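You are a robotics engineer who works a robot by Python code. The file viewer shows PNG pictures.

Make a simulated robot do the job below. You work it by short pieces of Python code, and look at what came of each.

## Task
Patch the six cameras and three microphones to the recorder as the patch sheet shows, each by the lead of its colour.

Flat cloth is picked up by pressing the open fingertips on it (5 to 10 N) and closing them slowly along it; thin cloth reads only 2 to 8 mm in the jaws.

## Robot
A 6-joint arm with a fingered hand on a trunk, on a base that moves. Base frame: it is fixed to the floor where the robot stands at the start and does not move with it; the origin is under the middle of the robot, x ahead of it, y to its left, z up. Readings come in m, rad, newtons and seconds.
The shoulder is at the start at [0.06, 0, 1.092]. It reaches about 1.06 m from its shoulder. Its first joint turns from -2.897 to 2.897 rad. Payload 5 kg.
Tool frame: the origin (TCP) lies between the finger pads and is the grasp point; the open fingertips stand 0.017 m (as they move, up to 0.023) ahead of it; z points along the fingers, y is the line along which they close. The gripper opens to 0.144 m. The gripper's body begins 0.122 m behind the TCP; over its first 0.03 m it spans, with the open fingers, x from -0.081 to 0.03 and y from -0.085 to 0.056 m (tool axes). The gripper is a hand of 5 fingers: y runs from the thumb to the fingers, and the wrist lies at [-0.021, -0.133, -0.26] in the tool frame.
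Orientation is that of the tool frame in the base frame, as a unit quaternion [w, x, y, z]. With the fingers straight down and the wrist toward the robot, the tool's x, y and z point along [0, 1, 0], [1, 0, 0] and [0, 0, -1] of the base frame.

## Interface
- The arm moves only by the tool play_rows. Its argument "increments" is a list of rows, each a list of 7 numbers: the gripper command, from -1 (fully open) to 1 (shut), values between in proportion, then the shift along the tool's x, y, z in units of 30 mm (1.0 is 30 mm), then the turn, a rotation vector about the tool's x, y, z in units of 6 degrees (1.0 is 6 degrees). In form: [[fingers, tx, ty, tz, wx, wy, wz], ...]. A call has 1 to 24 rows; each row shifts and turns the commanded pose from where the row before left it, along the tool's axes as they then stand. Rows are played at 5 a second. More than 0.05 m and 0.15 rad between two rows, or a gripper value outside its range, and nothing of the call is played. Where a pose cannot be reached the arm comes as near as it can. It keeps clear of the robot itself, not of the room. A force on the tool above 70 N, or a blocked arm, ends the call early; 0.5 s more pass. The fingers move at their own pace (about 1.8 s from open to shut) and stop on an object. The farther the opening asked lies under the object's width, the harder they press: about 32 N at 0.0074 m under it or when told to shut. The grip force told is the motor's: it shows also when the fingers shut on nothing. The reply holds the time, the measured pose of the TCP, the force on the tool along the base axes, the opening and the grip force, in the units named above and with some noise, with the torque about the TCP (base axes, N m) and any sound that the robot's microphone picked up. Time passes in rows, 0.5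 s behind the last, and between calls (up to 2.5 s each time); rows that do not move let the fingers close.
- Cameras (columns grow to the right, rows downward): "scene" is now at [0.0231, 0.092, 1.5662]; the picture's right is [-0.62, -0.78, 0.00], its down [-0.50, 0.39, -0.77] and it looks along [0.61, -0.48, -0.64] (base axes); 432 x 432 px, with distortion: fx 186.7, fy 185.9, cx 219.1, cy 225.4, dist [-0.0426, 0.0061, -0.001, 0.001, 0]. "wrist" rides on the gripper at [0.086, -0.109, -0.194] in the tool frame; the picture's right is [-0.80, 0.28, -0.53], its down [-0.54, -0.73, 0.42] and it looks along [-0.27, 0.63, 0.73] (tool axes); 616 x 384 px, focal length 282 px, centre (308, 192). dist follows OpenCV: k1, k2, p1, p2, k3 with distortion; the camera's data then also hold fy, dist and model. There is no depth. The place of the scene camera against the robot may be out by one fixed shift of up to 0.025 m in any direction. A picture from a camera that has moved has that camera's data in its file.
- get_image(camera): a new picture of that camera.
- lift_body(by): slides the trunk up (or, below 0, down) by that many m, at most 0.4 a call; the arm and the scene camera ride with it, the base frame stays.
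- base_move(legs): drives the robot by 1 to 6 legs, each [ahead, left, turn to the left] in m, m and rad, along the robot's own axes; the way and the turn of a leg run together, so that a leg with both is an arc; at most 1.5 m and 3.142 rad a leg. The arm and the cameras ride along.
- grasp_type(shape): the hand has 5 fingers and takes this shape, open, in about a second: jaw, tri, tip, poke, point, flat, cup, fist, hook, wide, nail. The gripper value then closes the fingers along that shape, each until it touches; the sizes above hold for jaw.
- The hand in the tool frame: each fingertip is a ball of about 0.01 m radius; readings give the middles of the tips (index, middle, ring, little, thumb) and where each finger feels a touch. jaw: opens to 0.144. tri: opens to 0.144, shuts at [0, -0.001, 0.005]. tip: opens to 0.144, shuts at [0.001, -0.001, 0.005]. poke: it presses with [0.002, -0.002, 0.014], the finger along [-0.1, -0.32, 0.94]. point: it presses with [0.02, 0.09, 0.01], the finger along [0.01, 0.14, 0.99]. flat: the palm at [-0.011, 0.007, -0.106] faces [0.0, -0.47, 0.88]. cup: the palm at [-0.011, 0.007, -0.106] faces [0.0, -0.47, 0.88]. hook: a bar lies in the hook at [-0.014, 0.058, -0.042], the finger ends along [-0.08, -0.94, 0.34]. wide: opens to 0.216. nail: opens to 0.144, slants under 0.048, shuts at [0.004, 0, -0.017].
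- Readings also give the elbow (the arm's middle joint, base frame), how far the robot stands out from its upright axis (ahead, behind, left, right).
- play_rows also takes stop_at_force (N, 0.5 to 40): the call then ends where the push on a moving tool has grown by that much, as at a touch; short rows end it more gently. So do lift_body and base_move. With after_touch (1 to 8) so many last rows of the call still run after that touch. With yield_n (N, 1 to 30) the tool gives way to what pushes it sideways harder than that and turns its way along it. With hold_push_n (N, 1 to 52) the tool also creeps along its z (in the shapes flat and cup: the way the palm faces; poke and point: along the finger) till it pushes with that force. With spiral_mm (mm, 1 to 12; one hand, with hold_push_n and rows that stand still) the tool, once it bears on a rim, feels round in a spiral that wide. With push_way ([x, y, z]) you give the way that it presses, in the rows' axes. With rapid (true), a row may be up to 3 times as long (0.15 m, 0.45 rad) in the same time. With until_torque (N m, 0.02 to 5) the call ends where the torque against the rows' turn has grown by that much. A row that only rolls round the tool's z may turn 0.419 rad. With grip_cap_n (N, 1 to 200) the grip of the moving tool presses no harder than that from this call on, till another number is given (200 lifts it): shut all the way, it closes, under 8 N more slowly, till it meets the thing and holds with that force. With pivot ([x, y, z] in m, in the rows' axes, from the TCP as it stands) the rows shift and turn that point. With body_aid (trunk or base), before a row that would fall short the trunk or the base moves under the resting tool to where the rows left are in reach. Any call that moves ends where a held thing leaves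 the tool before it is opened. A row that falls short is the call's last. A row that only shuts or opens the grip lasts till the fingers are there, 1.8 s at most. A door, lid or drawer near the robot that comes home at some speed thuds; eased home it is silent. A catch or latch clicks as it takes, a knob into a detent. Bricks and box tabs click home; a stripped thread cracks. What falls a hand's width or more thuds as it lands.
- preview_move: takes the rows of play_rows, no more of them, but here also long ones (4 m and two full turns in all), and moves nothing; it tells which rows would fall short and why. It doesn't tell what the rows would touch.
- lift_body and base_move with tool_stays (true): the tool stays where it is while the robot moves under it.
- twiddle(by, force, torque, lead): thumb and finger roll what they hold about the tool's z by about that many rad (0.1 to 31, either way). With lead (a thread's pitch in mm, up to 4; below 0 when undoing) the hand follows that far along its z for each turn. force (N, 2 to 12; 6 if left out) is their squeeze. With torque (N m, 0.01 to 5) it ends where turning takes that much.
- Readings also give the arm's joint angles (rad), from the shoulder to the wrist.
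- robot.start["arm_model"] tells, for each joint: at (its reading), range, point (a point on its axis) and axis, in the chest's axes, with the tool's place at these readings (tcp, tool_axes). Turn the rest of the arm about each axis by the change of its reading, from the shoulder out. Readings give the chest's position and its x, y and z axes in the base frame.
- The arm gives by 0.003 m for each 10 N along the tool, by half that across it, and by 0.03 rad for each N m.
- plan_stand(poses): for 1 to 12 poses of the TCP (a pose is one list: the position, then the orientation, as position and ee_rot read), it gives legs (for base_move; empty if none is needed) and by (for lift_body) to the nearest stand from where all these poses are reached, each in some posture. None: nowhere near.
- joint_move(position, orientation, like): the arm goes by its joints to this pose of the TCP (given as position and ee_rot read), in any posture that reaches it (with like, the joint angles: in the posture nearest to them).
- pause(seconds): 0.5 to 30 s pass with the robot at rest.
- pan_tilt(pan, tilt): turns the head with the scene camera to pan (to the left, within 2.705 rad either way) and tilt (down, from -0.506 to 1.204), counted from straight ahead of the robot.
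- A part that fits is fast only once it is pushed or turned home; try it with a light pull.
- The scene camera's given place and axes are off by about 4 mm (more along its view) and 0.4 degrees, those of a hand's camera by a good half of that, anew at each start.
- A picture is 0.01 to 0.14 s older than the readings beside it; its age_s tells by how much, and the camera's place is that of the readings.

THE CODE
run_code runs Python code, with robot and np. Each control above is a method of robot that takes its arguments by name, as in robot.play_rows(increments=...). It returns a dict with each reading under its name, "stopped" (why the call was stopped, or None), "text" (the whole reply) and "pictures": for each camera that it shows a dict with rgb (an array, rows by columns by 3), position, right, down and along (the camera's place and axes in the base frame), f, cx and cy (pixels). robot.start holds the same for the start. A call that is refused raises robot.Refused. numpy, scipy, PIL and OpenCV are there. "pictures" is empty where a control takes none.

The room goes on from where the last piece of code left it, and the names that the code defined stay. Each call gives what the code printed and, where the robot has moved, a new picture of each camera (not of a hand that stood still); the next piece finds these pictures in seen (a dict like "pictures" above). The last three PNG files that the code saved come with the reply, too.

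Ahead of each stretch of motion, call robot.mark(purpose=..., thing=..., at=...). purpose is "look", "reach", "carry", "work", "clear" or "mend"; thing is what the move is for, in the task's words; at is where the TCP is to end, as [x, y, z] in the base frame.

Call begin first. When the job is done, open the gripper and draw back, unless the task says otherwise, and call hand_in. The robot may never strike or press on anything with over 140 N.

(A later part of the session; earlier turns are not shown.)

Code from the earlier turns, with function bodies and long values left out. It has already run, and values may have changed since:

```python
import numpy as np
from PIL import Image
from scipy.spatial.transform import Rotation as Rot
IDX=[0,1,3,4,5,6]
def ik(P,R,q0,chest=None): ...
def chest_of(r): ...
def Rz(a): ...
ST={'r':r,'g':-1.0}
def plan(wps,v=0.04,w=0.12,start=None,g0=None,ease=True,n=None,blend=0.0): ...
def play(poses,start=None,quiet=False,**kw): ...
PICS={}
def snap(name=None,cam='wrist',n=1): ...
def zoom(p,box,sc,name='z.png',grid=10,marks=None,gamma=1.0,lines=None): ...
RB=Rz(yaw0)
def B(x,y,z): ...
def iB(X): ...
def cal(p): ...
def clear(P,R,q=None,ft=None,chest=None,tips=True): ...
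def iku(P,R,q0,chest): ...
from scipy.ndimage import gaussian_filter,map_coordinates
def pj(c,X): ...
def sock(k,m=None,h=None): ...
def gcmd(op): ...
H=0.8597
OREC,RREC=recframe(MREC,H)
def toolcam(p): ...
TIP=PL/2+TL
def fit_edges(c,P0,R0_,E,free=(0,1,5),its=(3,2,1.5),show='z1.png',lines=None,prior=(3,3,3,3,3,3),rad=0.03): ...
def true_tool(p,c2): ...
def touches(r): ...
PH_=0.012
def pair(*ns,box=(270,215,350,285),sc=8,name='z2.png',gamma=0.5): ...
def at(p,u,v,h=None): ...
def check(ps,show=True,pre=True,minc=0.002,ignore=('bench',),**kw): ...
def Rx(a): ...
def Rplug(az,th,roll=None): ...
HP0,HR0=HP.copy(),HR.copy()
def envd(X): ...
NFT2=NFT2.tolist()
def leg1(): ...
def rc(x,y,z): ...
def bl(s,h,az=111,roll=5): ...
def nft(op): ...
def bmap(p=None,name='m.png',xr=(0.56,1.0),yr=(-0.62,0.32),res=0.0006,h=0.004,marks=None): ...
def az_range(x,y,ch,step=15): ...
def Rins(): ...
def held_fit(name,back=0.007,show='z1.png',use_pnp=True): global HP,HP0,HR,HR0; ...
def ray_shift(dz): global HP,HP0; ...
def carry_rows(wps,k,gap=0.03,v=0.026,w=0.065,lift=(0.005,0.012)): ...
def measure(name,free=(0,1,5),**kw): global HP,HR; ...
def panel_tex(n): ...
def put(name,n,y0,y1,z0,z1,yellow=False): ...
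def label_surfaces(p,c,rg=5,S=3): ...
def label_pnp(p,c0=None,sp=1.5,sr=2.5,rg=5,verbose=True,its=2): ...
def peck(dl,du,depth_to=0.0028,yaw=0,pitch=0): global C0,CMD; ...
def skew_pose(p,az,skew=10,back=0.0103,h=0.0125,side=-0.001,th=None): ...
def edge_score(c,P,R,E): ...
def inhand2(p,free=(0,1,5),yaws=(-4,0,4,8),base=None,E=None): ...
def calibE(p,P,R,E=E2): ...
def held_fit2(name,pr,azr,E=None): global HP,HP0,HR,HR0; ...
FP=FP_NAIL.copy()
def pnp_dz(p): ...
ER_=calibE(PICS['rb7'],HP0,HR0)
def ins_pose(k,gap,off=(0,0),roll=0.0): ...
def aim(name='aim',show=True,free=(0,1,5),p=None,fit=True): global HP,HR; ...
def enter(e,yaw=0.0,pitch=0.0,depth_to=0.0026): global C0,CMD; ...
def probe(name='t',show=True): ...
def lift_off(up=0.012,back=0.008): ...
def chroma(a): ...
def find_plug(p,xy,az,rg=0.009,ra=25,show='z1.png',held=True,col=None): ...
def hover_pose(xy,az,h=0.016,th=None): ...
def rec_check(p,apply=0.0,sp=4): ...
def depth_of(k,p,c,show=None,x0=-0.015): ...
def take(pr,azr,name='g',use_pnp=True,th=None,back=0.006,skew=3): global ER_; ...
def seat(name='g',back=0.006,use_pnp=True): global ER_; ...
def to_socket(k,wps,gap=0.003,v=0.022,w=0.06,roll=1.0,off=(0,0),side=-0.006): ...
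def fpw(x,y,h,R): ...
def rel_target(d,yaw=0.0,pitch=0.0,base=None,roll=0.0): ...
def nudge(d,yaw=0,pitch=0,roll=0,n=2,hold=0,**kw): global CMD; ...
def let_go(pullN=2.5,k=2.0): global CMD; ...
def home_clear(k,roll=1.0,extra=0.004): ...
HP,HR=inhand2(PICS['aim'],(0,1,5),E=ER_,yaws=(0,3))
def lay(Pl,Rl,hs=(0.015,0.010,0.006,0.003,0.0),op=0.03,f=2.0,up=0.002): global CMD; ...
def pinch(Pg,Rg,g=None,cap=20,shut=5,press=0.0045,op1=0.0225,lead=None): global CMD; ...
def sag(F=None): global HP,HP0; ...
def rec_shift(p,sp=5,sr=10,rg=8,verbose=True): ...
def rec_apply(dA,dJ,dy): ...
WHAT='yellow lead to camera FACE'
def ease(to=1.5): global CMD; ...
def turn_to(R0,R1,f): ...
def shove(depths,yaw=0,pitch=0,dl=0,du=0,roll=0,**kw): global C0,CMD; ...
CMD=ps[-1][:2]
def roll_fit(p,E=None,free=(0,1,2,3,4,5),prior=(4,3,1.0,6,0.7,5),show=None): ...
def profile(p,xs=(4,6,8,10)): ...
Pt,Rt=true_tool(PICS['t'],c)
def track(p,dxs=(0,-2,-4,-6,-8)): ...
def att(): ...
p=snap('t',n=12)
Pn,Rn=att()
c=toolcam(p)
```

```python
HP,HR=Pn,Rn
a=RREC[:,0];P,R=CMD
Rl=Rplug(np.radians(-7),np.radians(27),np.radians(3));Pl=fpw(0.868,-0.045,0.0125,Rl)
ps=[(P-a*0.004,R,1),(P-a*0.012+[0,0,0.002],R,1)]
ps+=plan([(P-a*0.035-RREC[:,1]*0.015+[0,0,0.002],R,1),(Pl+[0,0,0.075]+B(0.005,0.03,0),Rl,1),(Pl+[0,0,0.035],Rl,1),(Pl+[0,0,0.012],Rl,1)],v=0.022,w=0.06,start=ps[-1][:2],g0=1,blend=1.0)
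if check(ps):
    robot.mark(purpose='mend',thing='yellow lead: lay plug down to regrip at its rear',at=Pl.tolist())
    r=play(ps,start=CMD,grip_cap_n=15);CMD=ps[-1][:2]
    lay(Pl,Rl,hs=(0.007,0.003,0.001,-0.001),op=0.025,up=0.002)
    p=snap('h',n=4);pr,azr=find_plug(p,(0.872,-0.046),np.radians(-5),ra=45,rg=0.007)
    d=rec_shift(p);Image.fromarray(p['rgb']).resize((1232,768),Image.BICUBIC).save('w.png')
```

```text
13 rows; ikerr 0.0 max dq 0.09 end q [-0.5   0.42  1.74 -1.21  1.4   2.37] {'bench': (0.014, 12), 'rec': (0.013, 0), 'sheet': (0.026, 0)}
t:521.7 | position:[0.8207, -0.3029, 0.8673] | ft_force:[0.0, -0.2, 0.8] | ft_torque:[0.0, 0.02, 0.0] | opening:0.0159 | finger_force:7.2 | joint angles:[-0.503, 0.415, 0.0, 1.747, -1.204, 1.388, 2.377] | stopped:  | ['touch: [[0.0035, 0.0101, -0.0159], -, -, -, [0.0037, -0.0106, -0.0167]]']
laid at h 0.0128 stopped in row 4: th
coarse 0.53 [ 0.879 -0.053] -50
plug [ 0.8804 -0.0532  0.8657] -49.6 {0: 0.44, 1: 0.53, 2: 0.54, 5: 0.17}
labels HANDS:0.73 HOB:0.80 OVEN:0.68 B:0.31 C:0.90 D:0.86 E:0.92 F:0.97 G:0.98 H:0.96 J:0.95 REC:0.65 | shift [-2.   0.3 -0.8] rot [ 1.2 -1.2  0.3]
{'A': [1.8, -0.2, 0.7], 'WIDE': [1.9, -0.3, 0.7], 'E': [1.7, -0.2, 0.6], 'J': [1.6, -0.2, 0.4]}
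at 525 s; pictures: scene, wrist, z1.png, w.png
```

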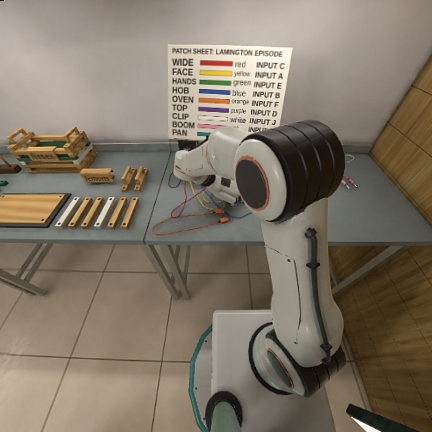

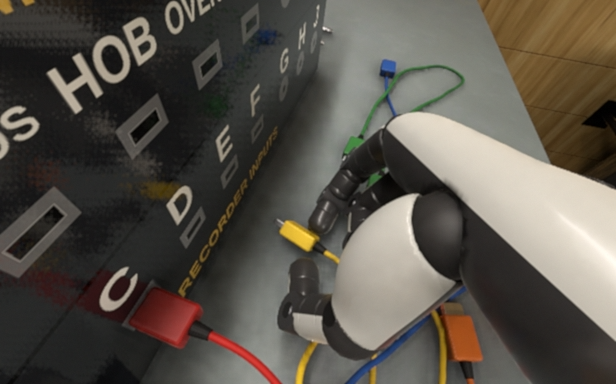

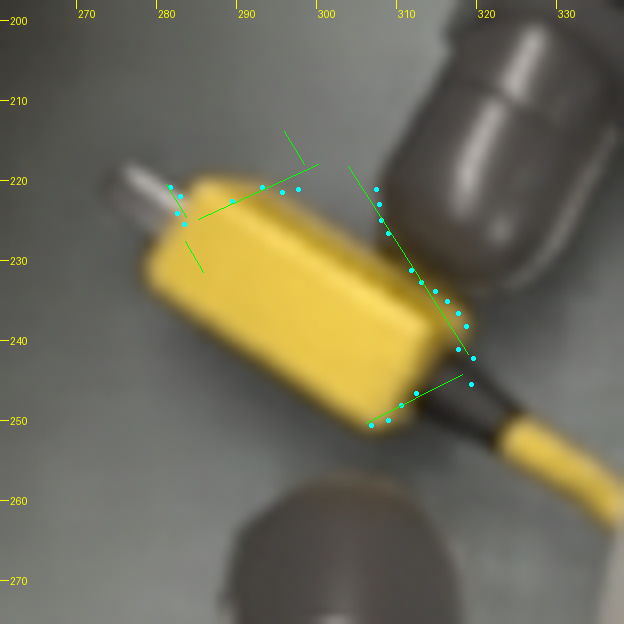

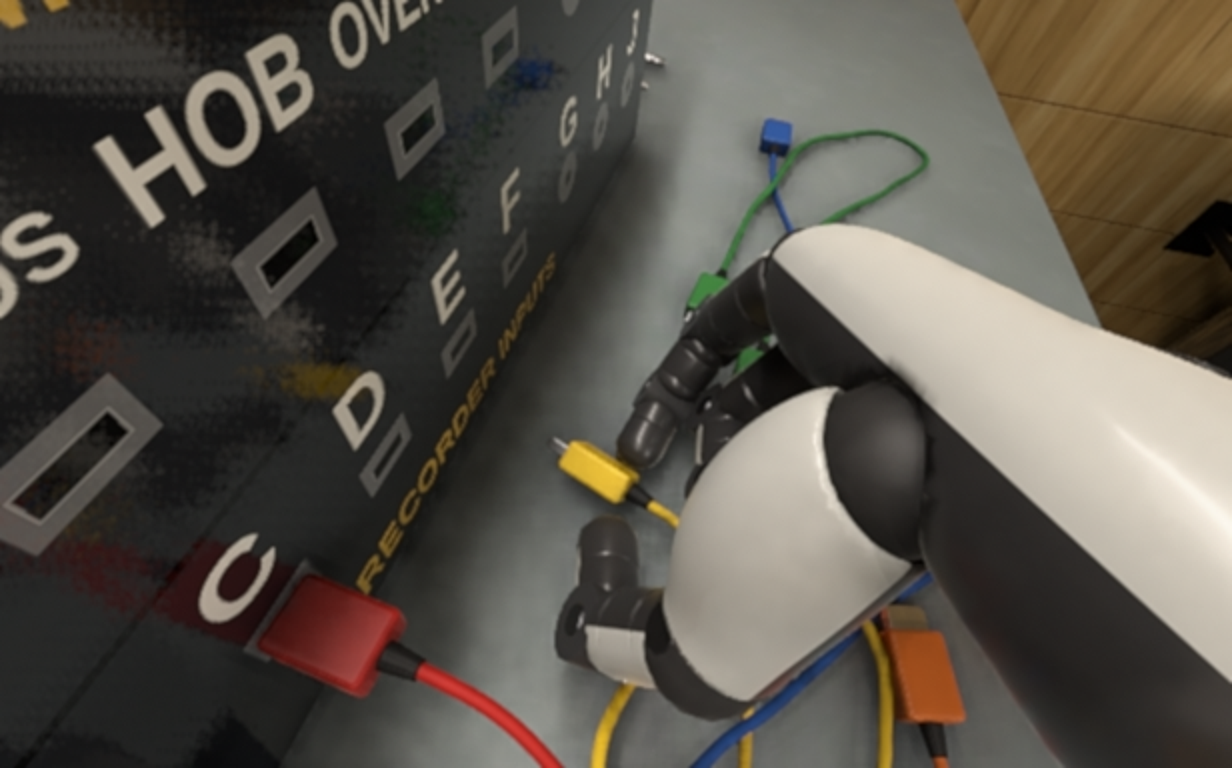

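```python
P,R=CMD;l=RREC[:,1];g=gcmd(0.045)
ps=[(P-l*0.002+[0,0,0.002],R,gcmd(0.034)),(P-l*0.006+[0,0,0.008],R,g),(P-l*0.010+[0,0,0.011],R,g)]
robot.mark(purpose='mend',thing='yellow plug: let it roll over flat',at=ps[-1][0].tolist())
r=play(ps,start=CMD);CMD=ps[-1][:2]
p=snap('h',n=4);zoom(p,(250,185,360,295),7,'z1.png',gamma=0.7)
```

```text
t:526.1 | position:[0.8178, -0.3112, 0.8675] | ft_force:[0.0, 0.0, -0.5] | ft_torque:[0.0, -0.01, -0.02] | opening:0.0429 | finger_force:0.0 | joint angles:[-0.487, 0.4, 0.0, 1.763, -1.203, 1.375, 2.372] | stopped:  | []
at 526 s; pictures: scene, wrist, z1.png
```

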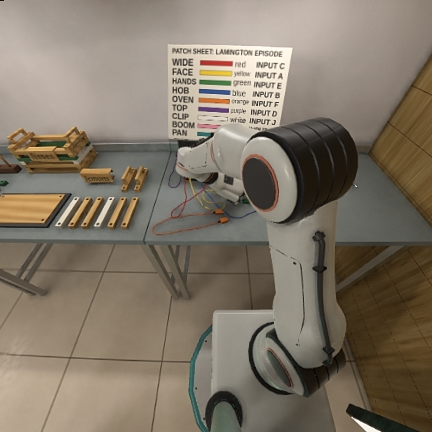

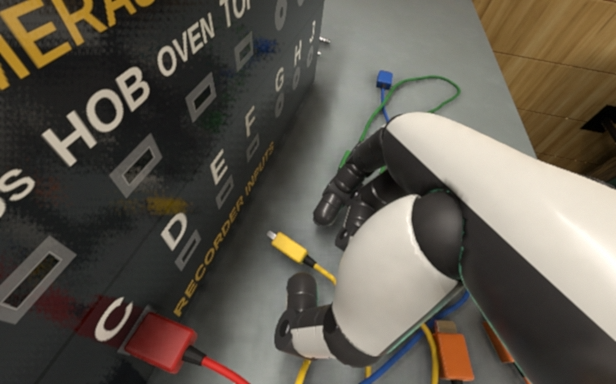

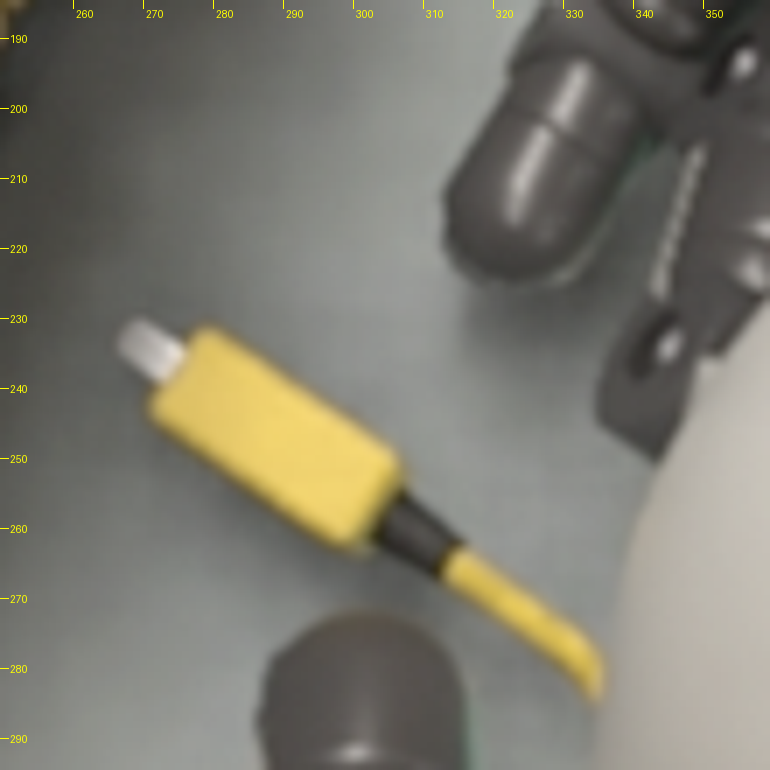

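```python
a1,a2=at(p,279,231,0.0233),at(p,306,250,0.0233);b1,b2=at(p,271.5,243,0.0177),at(p,299,262,0.0177)
u=(a1-a2+b1-b2);u[2]=0;u/=np.linalg.norm(u);l=np.array([-u[1],u[0],0]);azr=np.arctan2(u[1],u[0])
piv=((a1+a2)/2+l*0.0012+(b1+b2)/2-l*0.0094)/2;piv[2]=H;print(np.round(piv,4),np.degrees(azr),np.linalg.norm(a1-a2),((b1+b2)/2-(a1+a2)/2)@l)
Rd=Rplug(np.radians(-12),np.radians(25),np.radians(0));nail=np.array([-0.004,0.026,-0.0055]);g=ST['g']
def nail_at(left,h): return (B(*(piv+l*left*1e-3+[0,0,h*1e-3]-u*0.003))-Rd@nail,Rd,g)
print(iB(CMD[0]+CMD[1]@nail)-piv)
ps=plan([nail_at(-12,22)],v=0.01,w=0.05,start=CMD,ease=False)+[nail_at(*x) for x in ((-6,20),(-1,17.5),(4,15),(8,13.2),(10,12),(10,11.5))]
if check(ps):
    robot.mark(purpose='mend',thing='yellow plug: tip it flat',at=ps[-1][0].tolist())
    r=play(ps,start=CMD);CMD=ps[-1][:2];touches(r)
    p=snap('t',n=2)
    ps=[nail_at(9,14),nail_at(4,19),nail_at(-6,21)];r=play(ps,start=CMD,quiet=True);CMD=ps[-1][:2]
    p=snap('h',n=3);pair('t','h',box=(250,185,360,295),sc=6,gamma=0.7)
```

```text
[ 0.8828 -0.0566  0.8597] -24.49788064833801 0.02646130776135458 0.00931523550055413
[-0.02026345 -0.02372472  0.01104732]
9 rows; ikerr 0.0 max dq 0.08 end q [-0.53  0.58  1.5  -1.24  1.62  2.26] {'bench': (0.013, 8), 'rec': (0.024, 7), 'sheet': (0.021, 8)}
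t:528.4 | position:[0.8491, -0.2866, 0.8683] | ft_force:[-0.9, 0.2, 1.5] | ft_torque:[0.11, -0.12, 0.03] | opening:0.0432 | finger_force:0.1 | joint angles:[-0.529, 0.569, 0.0, 1.506, -1.232, 1.613, 2.264] | stopped:  | ['touch: [[0.0016, 0.0348, -0.0081], -, -, -, -]']
touch world [[0.8867, -0.0566, 0.0164], None, None, None, None]
at 530 s; pictures: scene, wrist, z2.png
```

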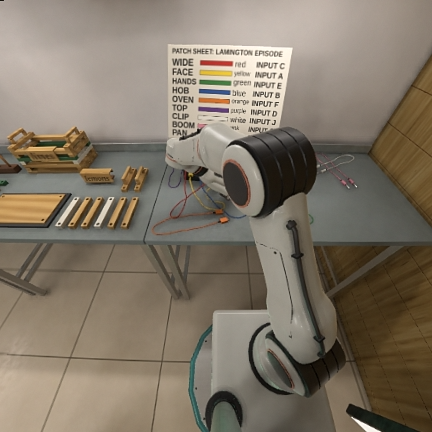

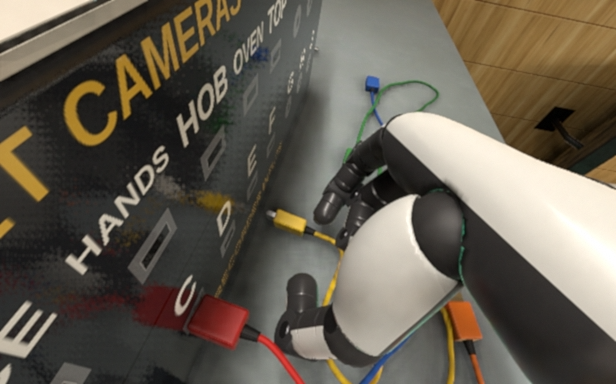

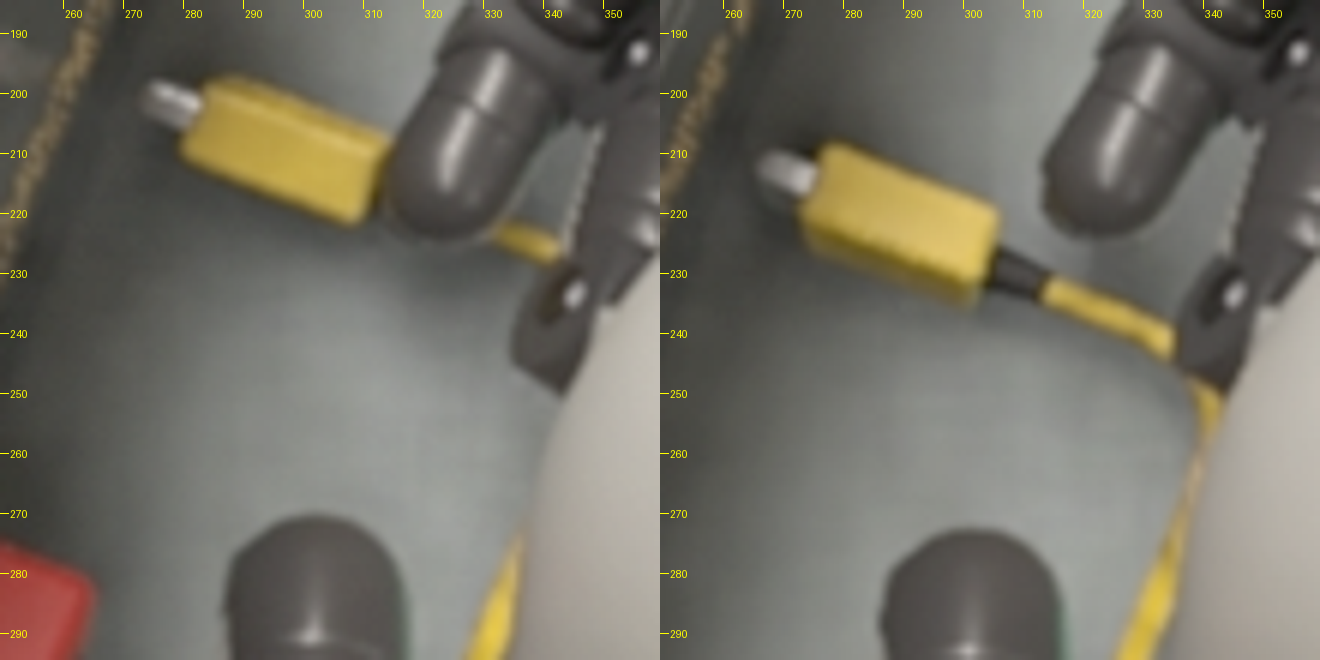

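```python
ch=chest_of(ST['r']);q0=np.array(ST['r']['joint angles'])
for th in (25,32,40):
    q=q0.copy();out=[]
    for f in np.linspace(0,1,19):
        R=RREC@RB.T@Rplug(0,np.radians(th),np.radians(90*f));X=sock('FACE')-RREC[:,0]*(0.12-0.10*f**2)+[0,0,0.03*(1-f)]
        q,e=ik(X-R@FP,R,q,ch);out.append(np.r_[q[IDX],e])
    print(th,np.round(np.array(out)[::3],2),{k:round(v,3) for k,v in clear(X-R@FP,R,q,ft=NFT2,chest=ch).items() if v<0.05})
```

```text
25 [[-0.74  0.49  1.28 -1.39  2.04  1.94  0.  ]
 [-0.66  0.36  1.42 -1.08  1.73  2.13  0.  ]
 [-0.57  0.24  1.56 -0.78  1.42  2.22  0.  ]
 [-0.45  0.17  1.68 -0.45  1.13  2.2   0.  ]
 [-0.33  0.15  1.77 -0.03  0.89  2.02  0.  ]
 [-0.21  0.19  1.83  0.49  0.78  1.64  0.  ]
 [-0.11  0.3   1.83  0.97  0.85  1.2   0.  ]] {'rec': 0.009, 'sheet': 0.016}
32 [[-0.77  0.45  1.38 -1.42  1.95  2.13  0.  ]
 [-0.7   0.32  1.51 -1.14  1.65  2.31  0.  ]
 [-0.61  0.21  1.63 -0.86  1.34  2.43  0.  ]
 [-0.5   0.14  1.74 -0.55  1.03  2.44  0.  ]
 [-0.38  0.11  1.83 -0.13  0.76  2.27  0.  ]
 [-0.26  0.15  1.89  0.47  0.62  1.84  0.  ]
 [-0.16  0.25  1.9   1.07  0.69  1.29  0.  ]] {'rec': 0.009, 'sheet': 0.018}
40 [[-0.8   0.42  1.48 -1.48  1.87  2.33  0.  ]
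 [-0.74  0.3   1.59 -1.23  1.59  2.52  0.  ]
 [-0.66  0.2   1.7  -0.98  1.28  2.66  0.  ]
 [-0.56  0.12  1.81 -0.71  0.97  2.72  0.  ]
 [-0.44  0.09  1.89 -0.33  0.66  2.63  0.  ]
 [-0.32  0.12  1.94  0.33  0.45  2.18  0.  ]
 [-0.22  0.21  1.95  1.17  0.49  1.42  0.  ]] {'rec': 0.009, 'sheet': 0.02}
at 530 s; pictures: none, as the robot has not moved
```

```python
ES=[((12,9.6,5.7),(-12,9.6,5.7),14),((12,9.7,-5.7),(-12,9.7,-5.7),14),((12,-9.5,-5.7),(-12,-9.5,-5.7),14),((13.7,9.6,-4),(13.7,9.6,4),6),((-13.7,9.6,-4),(-13.7,9.6,4),6),
    ((16,6.8,2.1),(21,6.8,2.1),4),((16,6.8,-2.1),(21,6.8,-2.1),4),((-17,1.4,2.7),(-23,1.2,2.2),5),((-17,-1.4,-2.7),(-23,-1.2,-2.2),5)]
def side_fit(p,xy,az,roll=85,h=0.010,show='z1.png',free=(0,1,3,5),E=None):
    c=cal(p);E=E or ES;best=[]
    for dx in (-0.002,0,0.002):
        for dy in (-0.002,0,0.002):
            P,R,info=fit_edges(c,B(xy[0]+dx,xy[1]+dy,H+h),RB@Rz(az)@Rx(np.radians(roll)),E,free=(0,2,3,4),show=None,its=(3,2,1.5),prior=(6,)*6);best.append((edge_score(c,P,R,E),P,R))
    s,P,R=max(best,key=lambda b:b[0]);P,R,info=fit_edges(c,P,R,E,free=(0,2,3,4),show=show,its=(1.5,),prior=(6,)*6)
    M=RB.T@R;a=np.arctan2(M[1,0],M[0,0]);print('plug',np.round(iB(P)-[0,0,H],4),'az',round(np.degrees(a),1),'roll',round(np.degrees(np.arctan2(M[2,1],M[2,2])),1),info,round(s));return iB(P),a
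p=snap('h',n=8);a1,a2=at(p,278,209,0.021),at(p,305,220,0.021);print(a1,a2)
u=(a1-a2)/np.linalg.norm(a1-a2);l=np.array([-u[1],u[0],0]);c0=(a1+a2)/2+l*0.004
pr,azr=side_fit(p,c0,np.arctan2(u[1],u[0]),roll=80)
ch=chest_of(ST['r'])
for th in (27,32):
    for sk in (0,6):
        ROLL=0.0;P,R=skew_pose(pr,azr,skew=sk,back=0.006,th=th,side=0);q,e=iku(P,R,np.array(ST['r']['joint angles']),ch);print(th,sk,{k:round(v,3) for k,v in clear(P,R,q,ft=NFT2,chest=ch).items() if v<0.03})
```

```text
[ 0.91562126 -0.07261413  0.8807    ] [ 0.89083604 -0.06539841  0.8807    ]
plug [ 0.9032 -0.0668  0.0104] az -15.6 roll 72.6 {0: -0.06, 1: -0.02, 2: 0.01, 3: 0.15, 4: -0.32, 5: -0.32, 6: -0.01, 7: 0.36, 8: -0.46} 53
27 0 {'bench': 0.002, 'rec': 0.007, 'sheet': 0.005}
27 6 {'bench': 0.002, 'rec': 0.018, 'sheet': 0.016}
32 0 {'bench': 0.002, 'rec': 0.023, 'sheet': 0.021}
32 6 {'bench': 0.002, 'rec': 0.029}
at 530 s; pictures: z1.png
```

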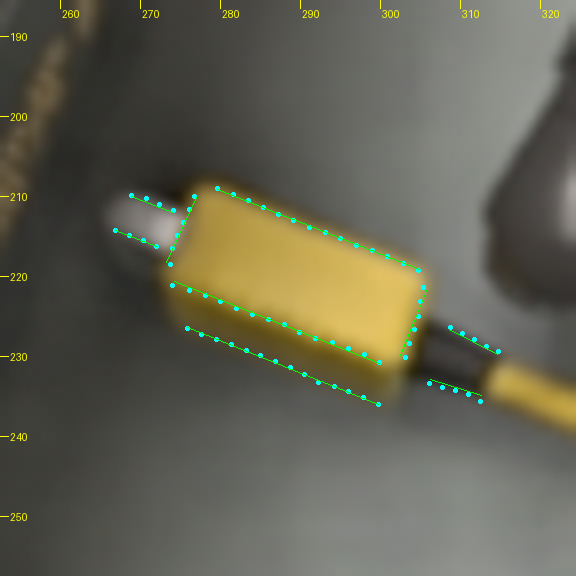

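```python
ROLL=np.radians(-3);TH=np.radians(31)
Pg,Rg=skew_pose(pr,azr,skew=1,back=0.005,h=0.0125,side=0);g=gcmd(0.028)
lead=plan([(CMD[0]+[0,0,0.008],CMD[1],ST['g']),(Pg+[0,0,0.024],Rg,g),(Pg+[0,0,0.014],Rg,g)],v=0.009,w=0.05,start=CMD,blend=0.8)
if check(lead+[(Pg,Rg,g)]):
    robot.mark(purpose='reach',thing=WHAT,at=Pg.tolist())
    r=play(lead,start=CMD,quiet=True);CMD=lead[-1][:2]
    p=snap('h',n=3);pr,azr=side_fit(p,pr,azr,roll=73,E=[ES[0],ES[3],ES[4],ES[5],ES[6],ES[7],((12,9.7,-5.7),(2,9.7,-5.7),6),((12,-9.5,-5.7),(7,-9.5,-5.7),4)])
    Pg,Rg=skew_pose(pr,azr,skew=1,back=0.005,h=0.0125,side=0)
    if pinch(Pg,Rg,press=0.002,op1=0.02,shut=6):
        p=snap('g',n=8);zoom(p,(265,205,345,275),9,'z2.png',gamma=0.7)
```

```text
9 rows; ikerr 0.0 max dq 0.03 end q [-0.5   0.58  1.59 -1.34  1.57  2.43] {'bench': (0.001, 8), 'rec': (0.018, 8), 'sheet': (0.016, 8)}
plug [ 0.9033 -0.0658  0.0097] az -15.0 roll 73.1 {0: -0.24, 1: 0.14, 2: -0.43, 3: -0.2, 4: 0.01, 5: 0.2, 6: 0.5, 7: -0.19} 34
down: F [-0.9, -0.6, 4.3] z 0.8552 [None, None, None, None, [-0.0029, -0.0234, -0.0084]]
t:535.6 | position:[0.8424, -0.3312, 0.8547] | ft_force:[-0.7, 0.3, 3.7] | mean force:[0.0, 0.03, 3.44] | ft_torque:[0.0, -0.02, -0.05] | opening:0.0062 | finger_force:20.7 | joint angles:[-0.497, 0.572, 0.0, 1.6, -1.339, 1.55, 2.433] | stopped:  | ['touch: [[0.0057, 0.0056, -0.0152], -, -, -, [0.0061, -0.0086, -0.0143]]']
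tool [0.0067, 0.0132, -0.0148] [0.004, -0.0143, -0.0196]
at 536 s; pictures: scene, wrist, z1.png, z2.png
```

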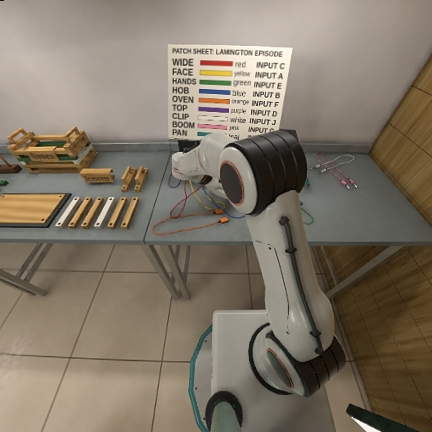

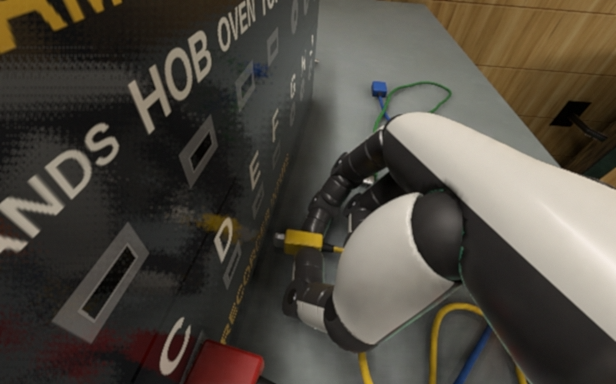

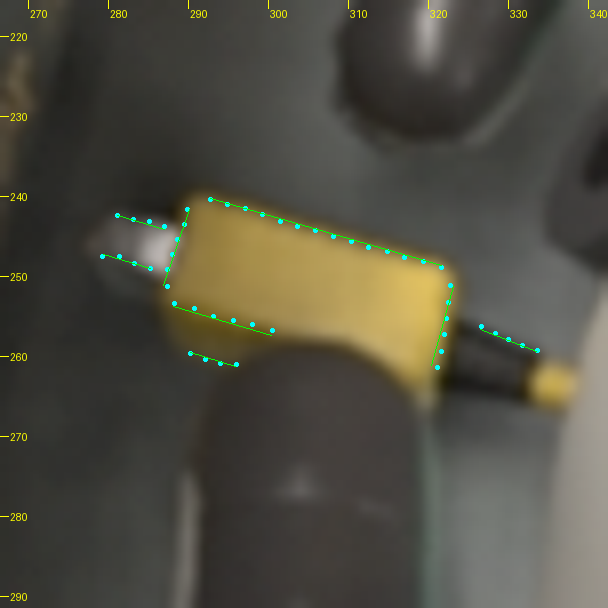

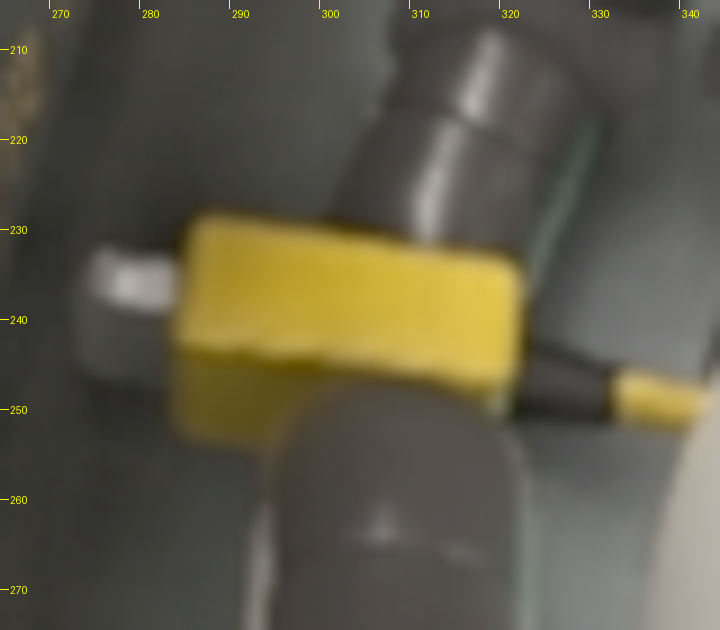

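```python
ESH=[((12,9.6,5.7),(-12,9.6,5.7),14),((12,9.7,-5.7),(-3,9.7,-5.7),9),((12,-9.5,-5.7),(6,-9.5,-5.7),5),((13.7,9.6,-4),(13.7,9.6,4),6),((-13.7,9.6,-4),(-13.7,9.6,4),6),
    ((16,6.8,2.1),(21,6.8,2.1),4),((16,6.8,-2.1),(21,6.8,-2.1),4),((-17,1.4,2.7),(-23,1.2,2.2),5),((-17,-1.4,-2.7),(-23,-1.2,-2.2),5),((13.8,7,-5.5),(13.8,-7,-5.5),7)]
flipE=lambda E:[(np.array(a)*[1,-1,-1],np.array(b)*[1,-1,-1],n) for a,b,n in E]
def side_seat(name='g'):
    global HP,HR,HP0,HR0,ER_
    p=PICS[name];c=label_pnp(p,verbose=False);Pt,Rt=true_tool(p,c);r=ST['r'];P2=np.array(r['position']);print('pnp z - reading z',round((Pt[2]-P2[2])*1000,1))
    R0_=RB@Rz(azr+np.radians(8))@Rx(np.radians(88));P0_=Pt+Rt@FP+R0_[:,0]*0.006;P0_[2]=H+0.010-0.0015;best=[]
    for dy in (-0.002,0,0.002):
        P,R,info=fit_edges(c,P0_+R0_[:,2]*dy,R0_,ESH,free=(0,2,3,4),show=None,its=(3,2,1.5),prior=(6,)*6);best.append((edge_score(c,P,R,ESH),P,R))
    s,P,R=max(best,key=lambda b:b[0])
    P6,R6,i6=fit_edges(c,P,R,ESH,free=(0,1,2,3,4,5),show=None,its=(1.5,1.2),prior=(6,)*6);print('6 dof change',np.round(R.T@(P6-P)*1000,1),np.round(np.degrees(Rot.from_matrix(R.T@R6).as_rotvec()),1),i6)
    P,R,info=fit_edges(c,P,R,ESH,free=(0,2,3,4),show='z1.png',its=(1.5,),prior=(6,)*6)
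    M=RB.T@R;print('az',round(np.degrees(np.arctan2(M[1,0],M[0,0])),1),'roll',round(np.degrees(np.arctan2(M[2,1],M[2,2])),1),'h',round(P[2]-H,4),info)
    HP=Rt.T@(P-Pt);HR=Rt.T@R@Rx(np.pi);HP0,HR0=HP.copy(),HR.copy();print('held',np.round(HR.T@(HP-FP)*1000,1))
    ER_=calibE(p,HP0,HR0,flipE(ESH))
side_seat()
rec_apply(0.9,0.8,0)
home_clear('FACE',0)
Pi,Ri=ins_pose('FACE',0.004,roll=0);P0,R0=CMD
Ra=turn_to(R0,Ri,0.08);Rb=turn_to(R0,Ri,0.5);Rc=turn_to(R0,Ri,0.95)
ps=[(P0+[0,0,h],R0,1) for h in (0.005,0.012)]
ps+=plan([(fpw(0.875,-0.055,0.06,Ra),Ra,1),(fpw(0.845,-0.01,0.125,Rb),Rb,1),(fpw(0.875,0.055,0.145,Rc),Rc,1),(Pi-RREC[:,0]*0.012+[0,0,0.002],Ri,1)],v=0.022,w=0.09,start=ps[-1][:2],g0=1,blend=1.0)
ps+=[(Pi-RREC[:,0]*0.004+[0,0,0.0003],Ri,1),(Pi,Ri,1)]
ok=check(ps)
```

```text
pnp z - reading z 0.6
6 dof change [ 0.3  2.5 -1.3] [-0.7  1.5  3.1] {0: -0.01, 1: -0.12, 2: 0.01, 3: -0.07, 4: 0.05, 5: -0.09, 6: -0.08, 7: 0.53, 8: -0.52, 9: -0.01}
az -5.8 roll 84.5 h 0.0085 {0: 0.07, 1: -0.35, 2: -0.09, 3: 0.11, 4: -0.31, 5: -0.19, 6: -0.02, 7: 0.53, 8: -0.63, 9: -0.58}
held [ 7.8  3.3 -0.7]
moved {'A': [0.9, 0.1, 0.0], 'J': [0.8, 0.1, 0.0]}
recorder since start: left end [44.4  7.9] right end -6.6 yaw -6.13
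at home FACE {'rec': 0.006, 'sheet': 0.014} 9.577157694595e-09
26 rows; ikerr 0.0 max dq 0.16 end q [-0.12  0.25  1.86  0.92  0.86  1.42] {'bench': (0.006, 0), 'rec': (0.02, 0), 'sheet': (0.018, 0)}
at 536 s; pictures: scene, wrist, z1.png
```

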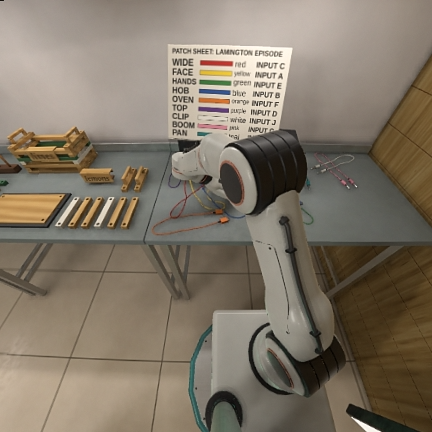

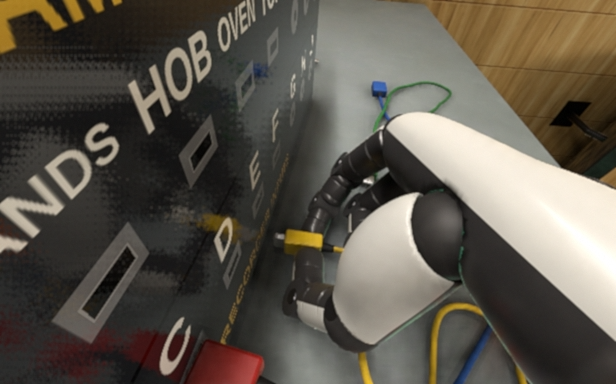

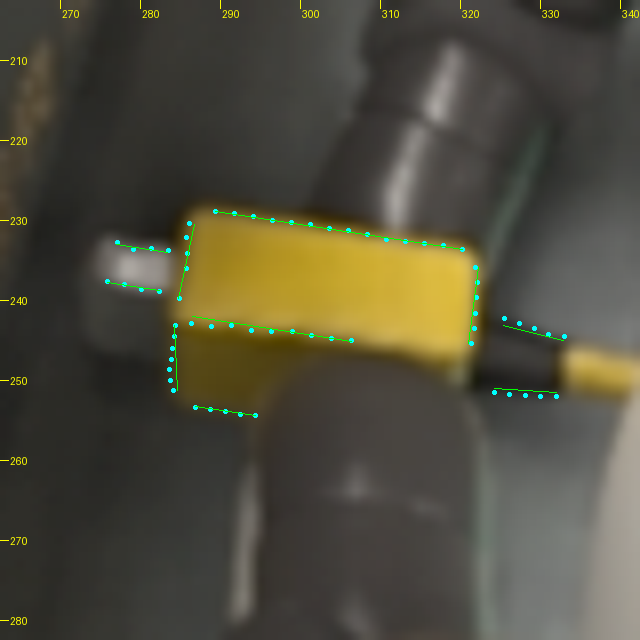

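```python
d=HP0-toolcam(PICS['g'])['position'];d=d/(d@HR0[:,1]);HP0=HP0-d*0.0018;HR0=HR0@Rz(np.radians(-1.0))
HP,HR,info=fit_edges(toolcam(PICS['g']),HP0,HR0,flipE(ESH),free=(0,2,3,4),show=None,its=(1.5,),prior=(6,)*6);HP0,HR0=HP.copy(),HR.copy();print(np.round(HR.T@(HP-FP)*1000,1),info)
ER_=calibE(PICS['g'],HP0,HR0,flipE(ESH))
Pi,Ri=ins_pose('FACE',0.004,roll=0)
ps=[(P0+[0,0,h],R0,1) for h in (0.005,0.012)]
ps+=plan([(fpw(0.875,-0.055,0.06,Ra),Ra,1),(fpw(0.845,-0.01,0.125,Rb),Rb,1),(fpw(0.875,0.055,0.145,Rc),Rc,1),(Pi-RREC[:,0]*0.012+[0,0,0.002],Ri,1)],v=0.022,w=0.09,start=ps[-1][:2],g0=1,blend=1.0)
ps+=[(Pi-RREC[:,0]*0.004+[0,0,0.0003],Ri,1),(Pi,Ri,1)]
if check(ps):
    robot.mark(purpose='carry',thing=WHAT,at=Pi.tolist())
    r=play(ps,start=CMD);CMD=ps[-1][:2]
    p=snap('aim',n=10)
    for fr in ((0,2,3,4),(0,2,3,4,5),(0,1,2,3,4,5)):
        Pn,Rn,info=fit_edges(toolcam(p),HP0,HR0,ER_,free=fr,show=None,its=(3,2,1.5,1.2),prior=(4,2,3,4,4,2));print(np.round(HR0.T@(Pn-HP0)*1000,1),np.round(np.degrees(Rot.from_matrix(HR0.T@Rn).as_rotvec()),1),info)
        if fr==(0,2,3,4): HP,HR=Pn,Rn
    e,ang=aim(p=p,fit=False);c=label_pnp(p)
```

```text
[7.8 1.6 0.2] {0: 0.02, 1: -0.22, 2: -0.01, 3: 0.03, 4: -0.12, 5: -0.13, 6: -0.03, 7: 0.72, 8: -0.49, 9: -0.33}
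26 rows; ikerr 0.0 max dq 0.16 end q [-0.12  0.26  1.85  0.91  0.88  1.41] {'bench': (0.006, 0), 'rec': (0.02, 0), 'sheet': (0.018, 0)}
t:541.8 | position:[0.9166, -0.1875, 0.9941] | ft_force:[0.1, -0.7, 2.0] | ft_torque:[0.02, 0.02, 0.01] | opening:0.005 | finger_force:9.3 | joint angles:[-0.115, 0.264, 0.0, 1.852, 0.915, 0.888, 1.407] | stopped:  | ['touch: [[0.004, 0.006, -0.015], -, -, -, [0.004, -0.0052, -0.0176]]']
[-1.2 -0.   1.7] [ 8.6  0.6 -0. ] {0: -0.59, 1: 0.34, 2: 0.19, 3: 0.36, 4: 0.62, 5: 0.46, 6: -0.47, 7: 0.03, 8: 0.88, 9: 0.28}
[-1.5 -0.   1.8] [9.2 3.7 5.4] {0: -0.56, 1: 0.28, 2: 0.38, 3: 0.03, 4: 0.34, 5: 0.31, 6: -0.57, 7: 0.02, 8: 0.95, 9: 0.16}
[-0.4 10.6 -3.5] [10.8 -0.3  0.6] {0: -0.3, 1: -0.0, 2: -0.04, 3: 0.43, 4: -0.29, 5: -0.13, 6: -0.67, 7: 0.05, 8: 0.16, 9: 0.03}
tip [-6.6 -1.6 -0.3] ang [8.9 0.7 0.1] | by reading [-4.7 -1.2  1.9] | by cmd [-5.2  0.   1.5] F [ 0.4 -0.6  2. ] op 0.005 thumb x 0.0029
labels FACE:0.86 HANDS:0.70 HOB:0.91 OVEN:0.66 TOP:0.71 B:0.88 C:0.91 D:0.96 E:0.93 SET:0.90 CAM:0.89 REC:0.71 | shift [-0.3 -0.8 -1.8] rot [ 0.1  2.2 -2. ]
at 542 s; pictures: scene, wrist, z2.png
```

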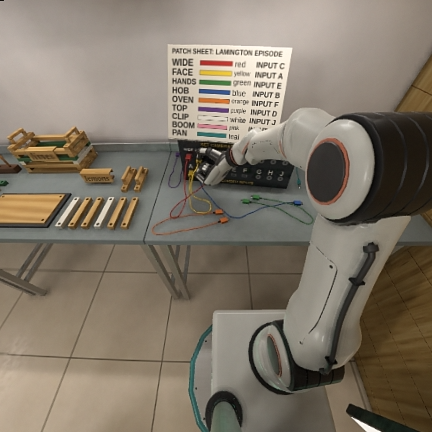

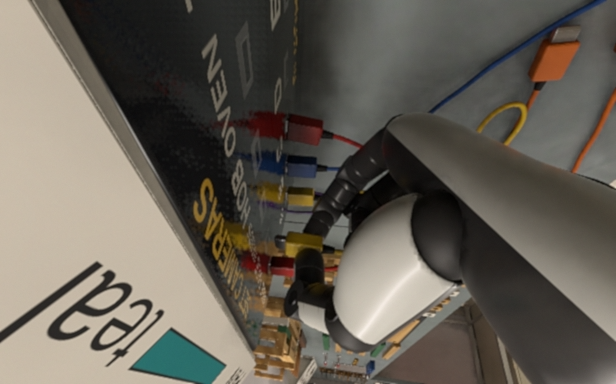

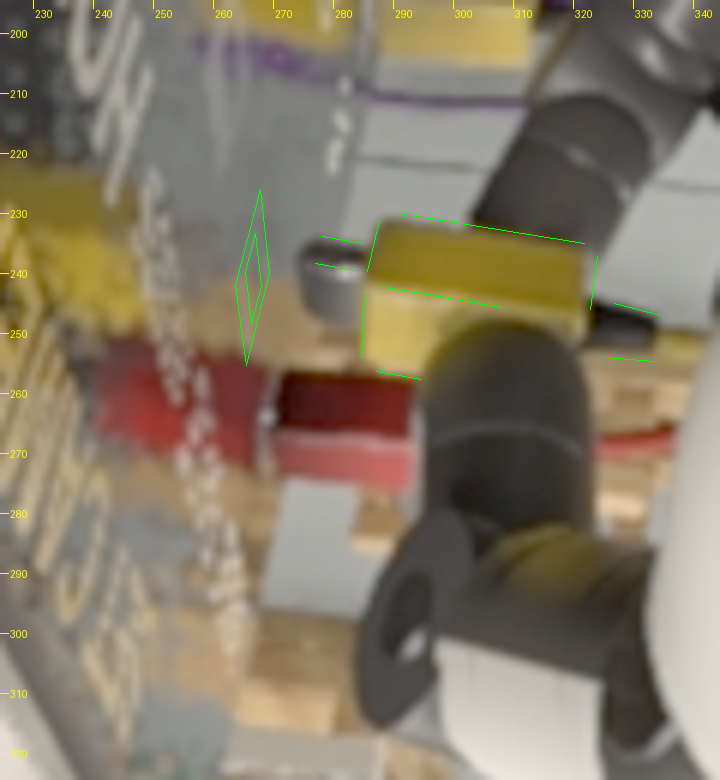

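```python
p=snap('aim',n=16);c=label_pnp(p,verbose=False);Pt,Rt=true_tool(p,c)
def prof(c,P,R,xs,y0=(0,-10,-6),y1=(0,10,6)):
    a=c['rgb'].astype(float);out=[]
    for x in xs:
        u0,u1=pj(c,P+np.array([np.add(y0,[x,0,0]),np.add(y1,[x,0,0])])*1e-3@R.T);um=pj(c,P+R@np.array([x,-10,6])*1e-3)[0];L=np.linalg.norm(u1-u0);d=(u1-u0)/L
        t=np.arange(-5,30,1.0);U=u0+d*t[:,None];out.append(np.stack([map_coordinates(a[...,k],[U[:,1],U[:,0]],order=1) for k in range(3)],1))
    print('model: near edge 0, ridge',round((um-u0)@d,1),'far',round(L,1),'px/mm',round(c['f']/((P-c['position'])@c['along'])/1000,2))
    for ti,v in zip(t,np.mean(out,0)): print(int(ti),np.round(v).astype(int),end=' | ')
    print()
prof(c,Pt+Rt@HP,Rt@HR,(8,9,10,11))
prof(c,sock('WIDE')-RREC[:,0]*0.0145,RREC,(0,2,4,6,8))
zoom(p,(262,222,342,282),11,'z1.png',gamma=0.8)
```

```text
model: near edge 0, ridge 13.1 far 28.1 px/mm 1.3
-5 [110 112 106] | -4 [110 112 105] | -3 [110 112 106] | -2 [111 113 106] | -1 [112 114 107] | 0 [113 113 106] | 1 [100  97  85] | 2 [75 67 45] | 3 [70 56 20] | 4 [76 59 11] | 5 [78 60  7] | 6 [80 61  6] | 7 [81 62  6] | 8 [83 63  6] | 9 [83 63  6] | 10 [82 63  4] | 11 [83 62  2] | 12 [96 74 10] | 13 [123  99  33] | 14 [152 126  59] | 15 [168 139  70] | 16 [166 137  61] | 17 [163 133  51] | 18 [164 133  48] | 19 [164 132  46] | 20 [165 134  46] | 21 [168 136  47] | 22 [170 138  47] | 23 [171 139  48] | 24 [170 137  50] | 25 [170 137  60] | 26 [160 127  67] | 27 [120  88  47] | 28 [72 37 14] | 29 [52 11  1] | 
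model: near edge 0, ridge 12.9 far 20.9 px/mm 1.09
-5 [108  83  36] | -4 [115  88  41] | -3 [126  97  52] | -2 [122  93  53] | -1 [107  79  47] | 0 [74 47 26] | 1 [43 15  4] | 2 [35  5  1] | 3 [36  5  3] | 4 [37  5  4] | 5 [37  5  4] | 6 [38  5  4] | 7 [40  5  4] | 8 [41  5  3] | 9 [45  7  5] | 10 [63 21 19] | 11 [95 45 42] | 12 [118  58  54] | 13 [122  51  47] | 14 [122  44  39] | 15 [124  42  37] | 16 [124  41  36] | 17 [120  43  38] | 18 [120  58  52] | 19 [131  92  83] | 20 [138 119 109] | 21 [136 128 118] | 22 [131 127 117] | 23 [129 125 115] | 24 [128 124 114] | 25 [127 122 112] | 26 [126 121 110] | 27 [128 123 112] | 28 [131 126 115] | 29 [129 127 117] |
at 542 s; pictures: z1.png
```

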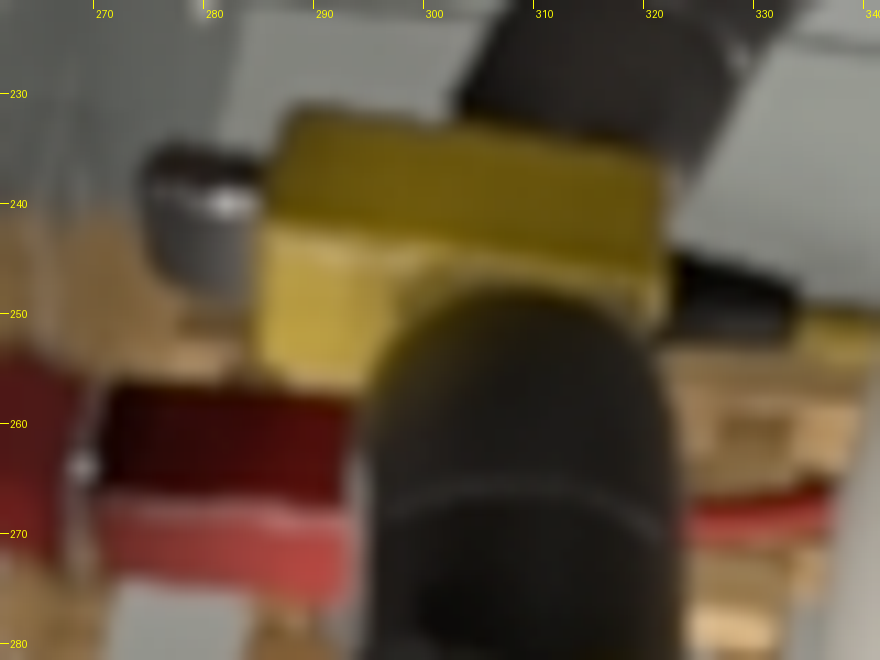

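```python
import inspect
e,ang=aim(fit=False)
```

```text
tip [-6.6 -1.6 -0.3] ang [8.9 0.7 0.1] | by reading [-4.7 -1.2  1.9] | by cmd [-5.2  0.   1.5] F [ 0.4 -0.6  2. ] op 0.005 thumb x 0.0029
at 542 s; pictures: z2.png
```

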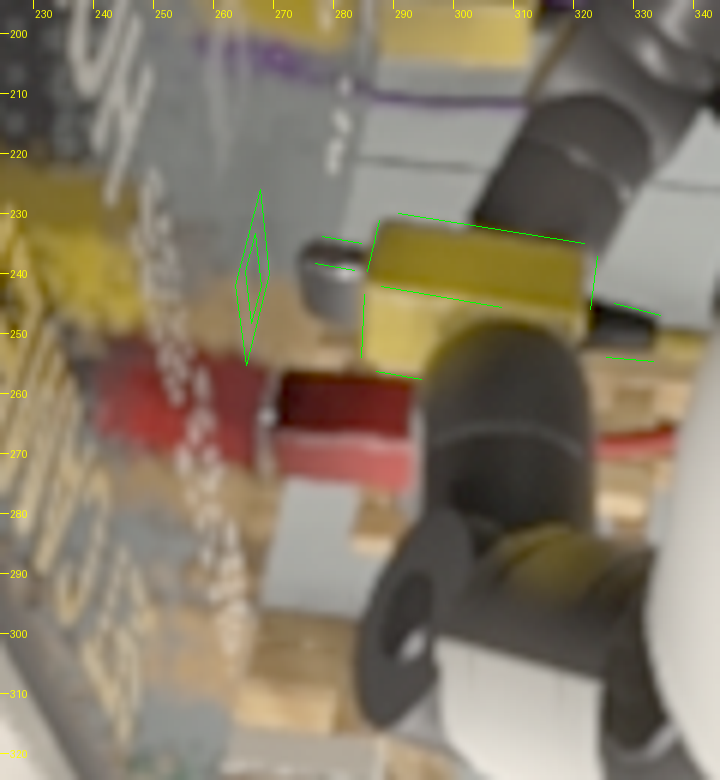

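```python
p=PICS['aim'];c=label_pnp(p);Pt,Rt=true_tool(p,c)
def boxlines(P,R,hx=(-14,14),hy=10,hz=6):
    L=[]
    for y in(-hy,hy):
        for z in(-hz,hz): L.append([(hx[0],y,z),(hx[1],y,z)])
    for x in hx: L.append([(x,-hy,-hz),(x,hy,-hz),(x,hy,hz),(x,-hy,hz),(x,-hy,-hz)])
    return [pj(c,P+np.array(l)*1e-3@R.T) for l in L]
print(TIP,PH_,ESH)
print(np.round(RREC.T@(c['position']-sock('FACE'))*1000,1))
Pr=sock('WIDE')+RREC@np.array([-(TIP-0.0086),0,0])
zoom(c,(250,215,345,290),10,'z1.png',gamma=0.6,lines=boxlines(Pr,RREC,hz=5.75)+boxlines(Pt+Rt@HP,Rt@HR,hz=5.75))
Image.fromarray(p['rgb']).resize((1232,768)).save('z2.png')
```

```text
labels FACE:0.86 HANDS:0.70 HOB:0.91 OVEN:0.66 TOP:0.71 B:0.88 C:0.91 D:0.96 E:0.93 SET:0.90 CAM:0.89 REC:0.71 | shift [-0.3 -0.8 -1.8] rot [ 0.2  2.1 -2. ]
0.023 0.012 [((12, 9.6, 5.7), (-12, 9.6, 5.7), 14), ((12, 9.7, -5.7), (-3, 9.7, -5.7), 9), ((12, -9.5, -5.7), (6, -9.5, -5.7), 5), ((13.7, 9.6, -4), (13.7, 9.6, 4), 6), ((-13.7, 9.6, -4), (-13.7, 9.6, 4), 6), ((16, 6.8, 2.1), (21, 6.8, 2.1), 4), ((16, 6.8, -2.1), (21, 6.8, -2.1), 4), ((-17, 1.4, 2.7), (-23, 1.2, 2.2), 5), ((-17, -1.4, -2.7), (-23, -1.2, -2.2), 5), ((13.8, 7, -5.5), (13.8, -7, -5.5), 7)]
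[ -33.7 -201.    97. ]
at 542 s; pictures: z1.png, z2.png
```

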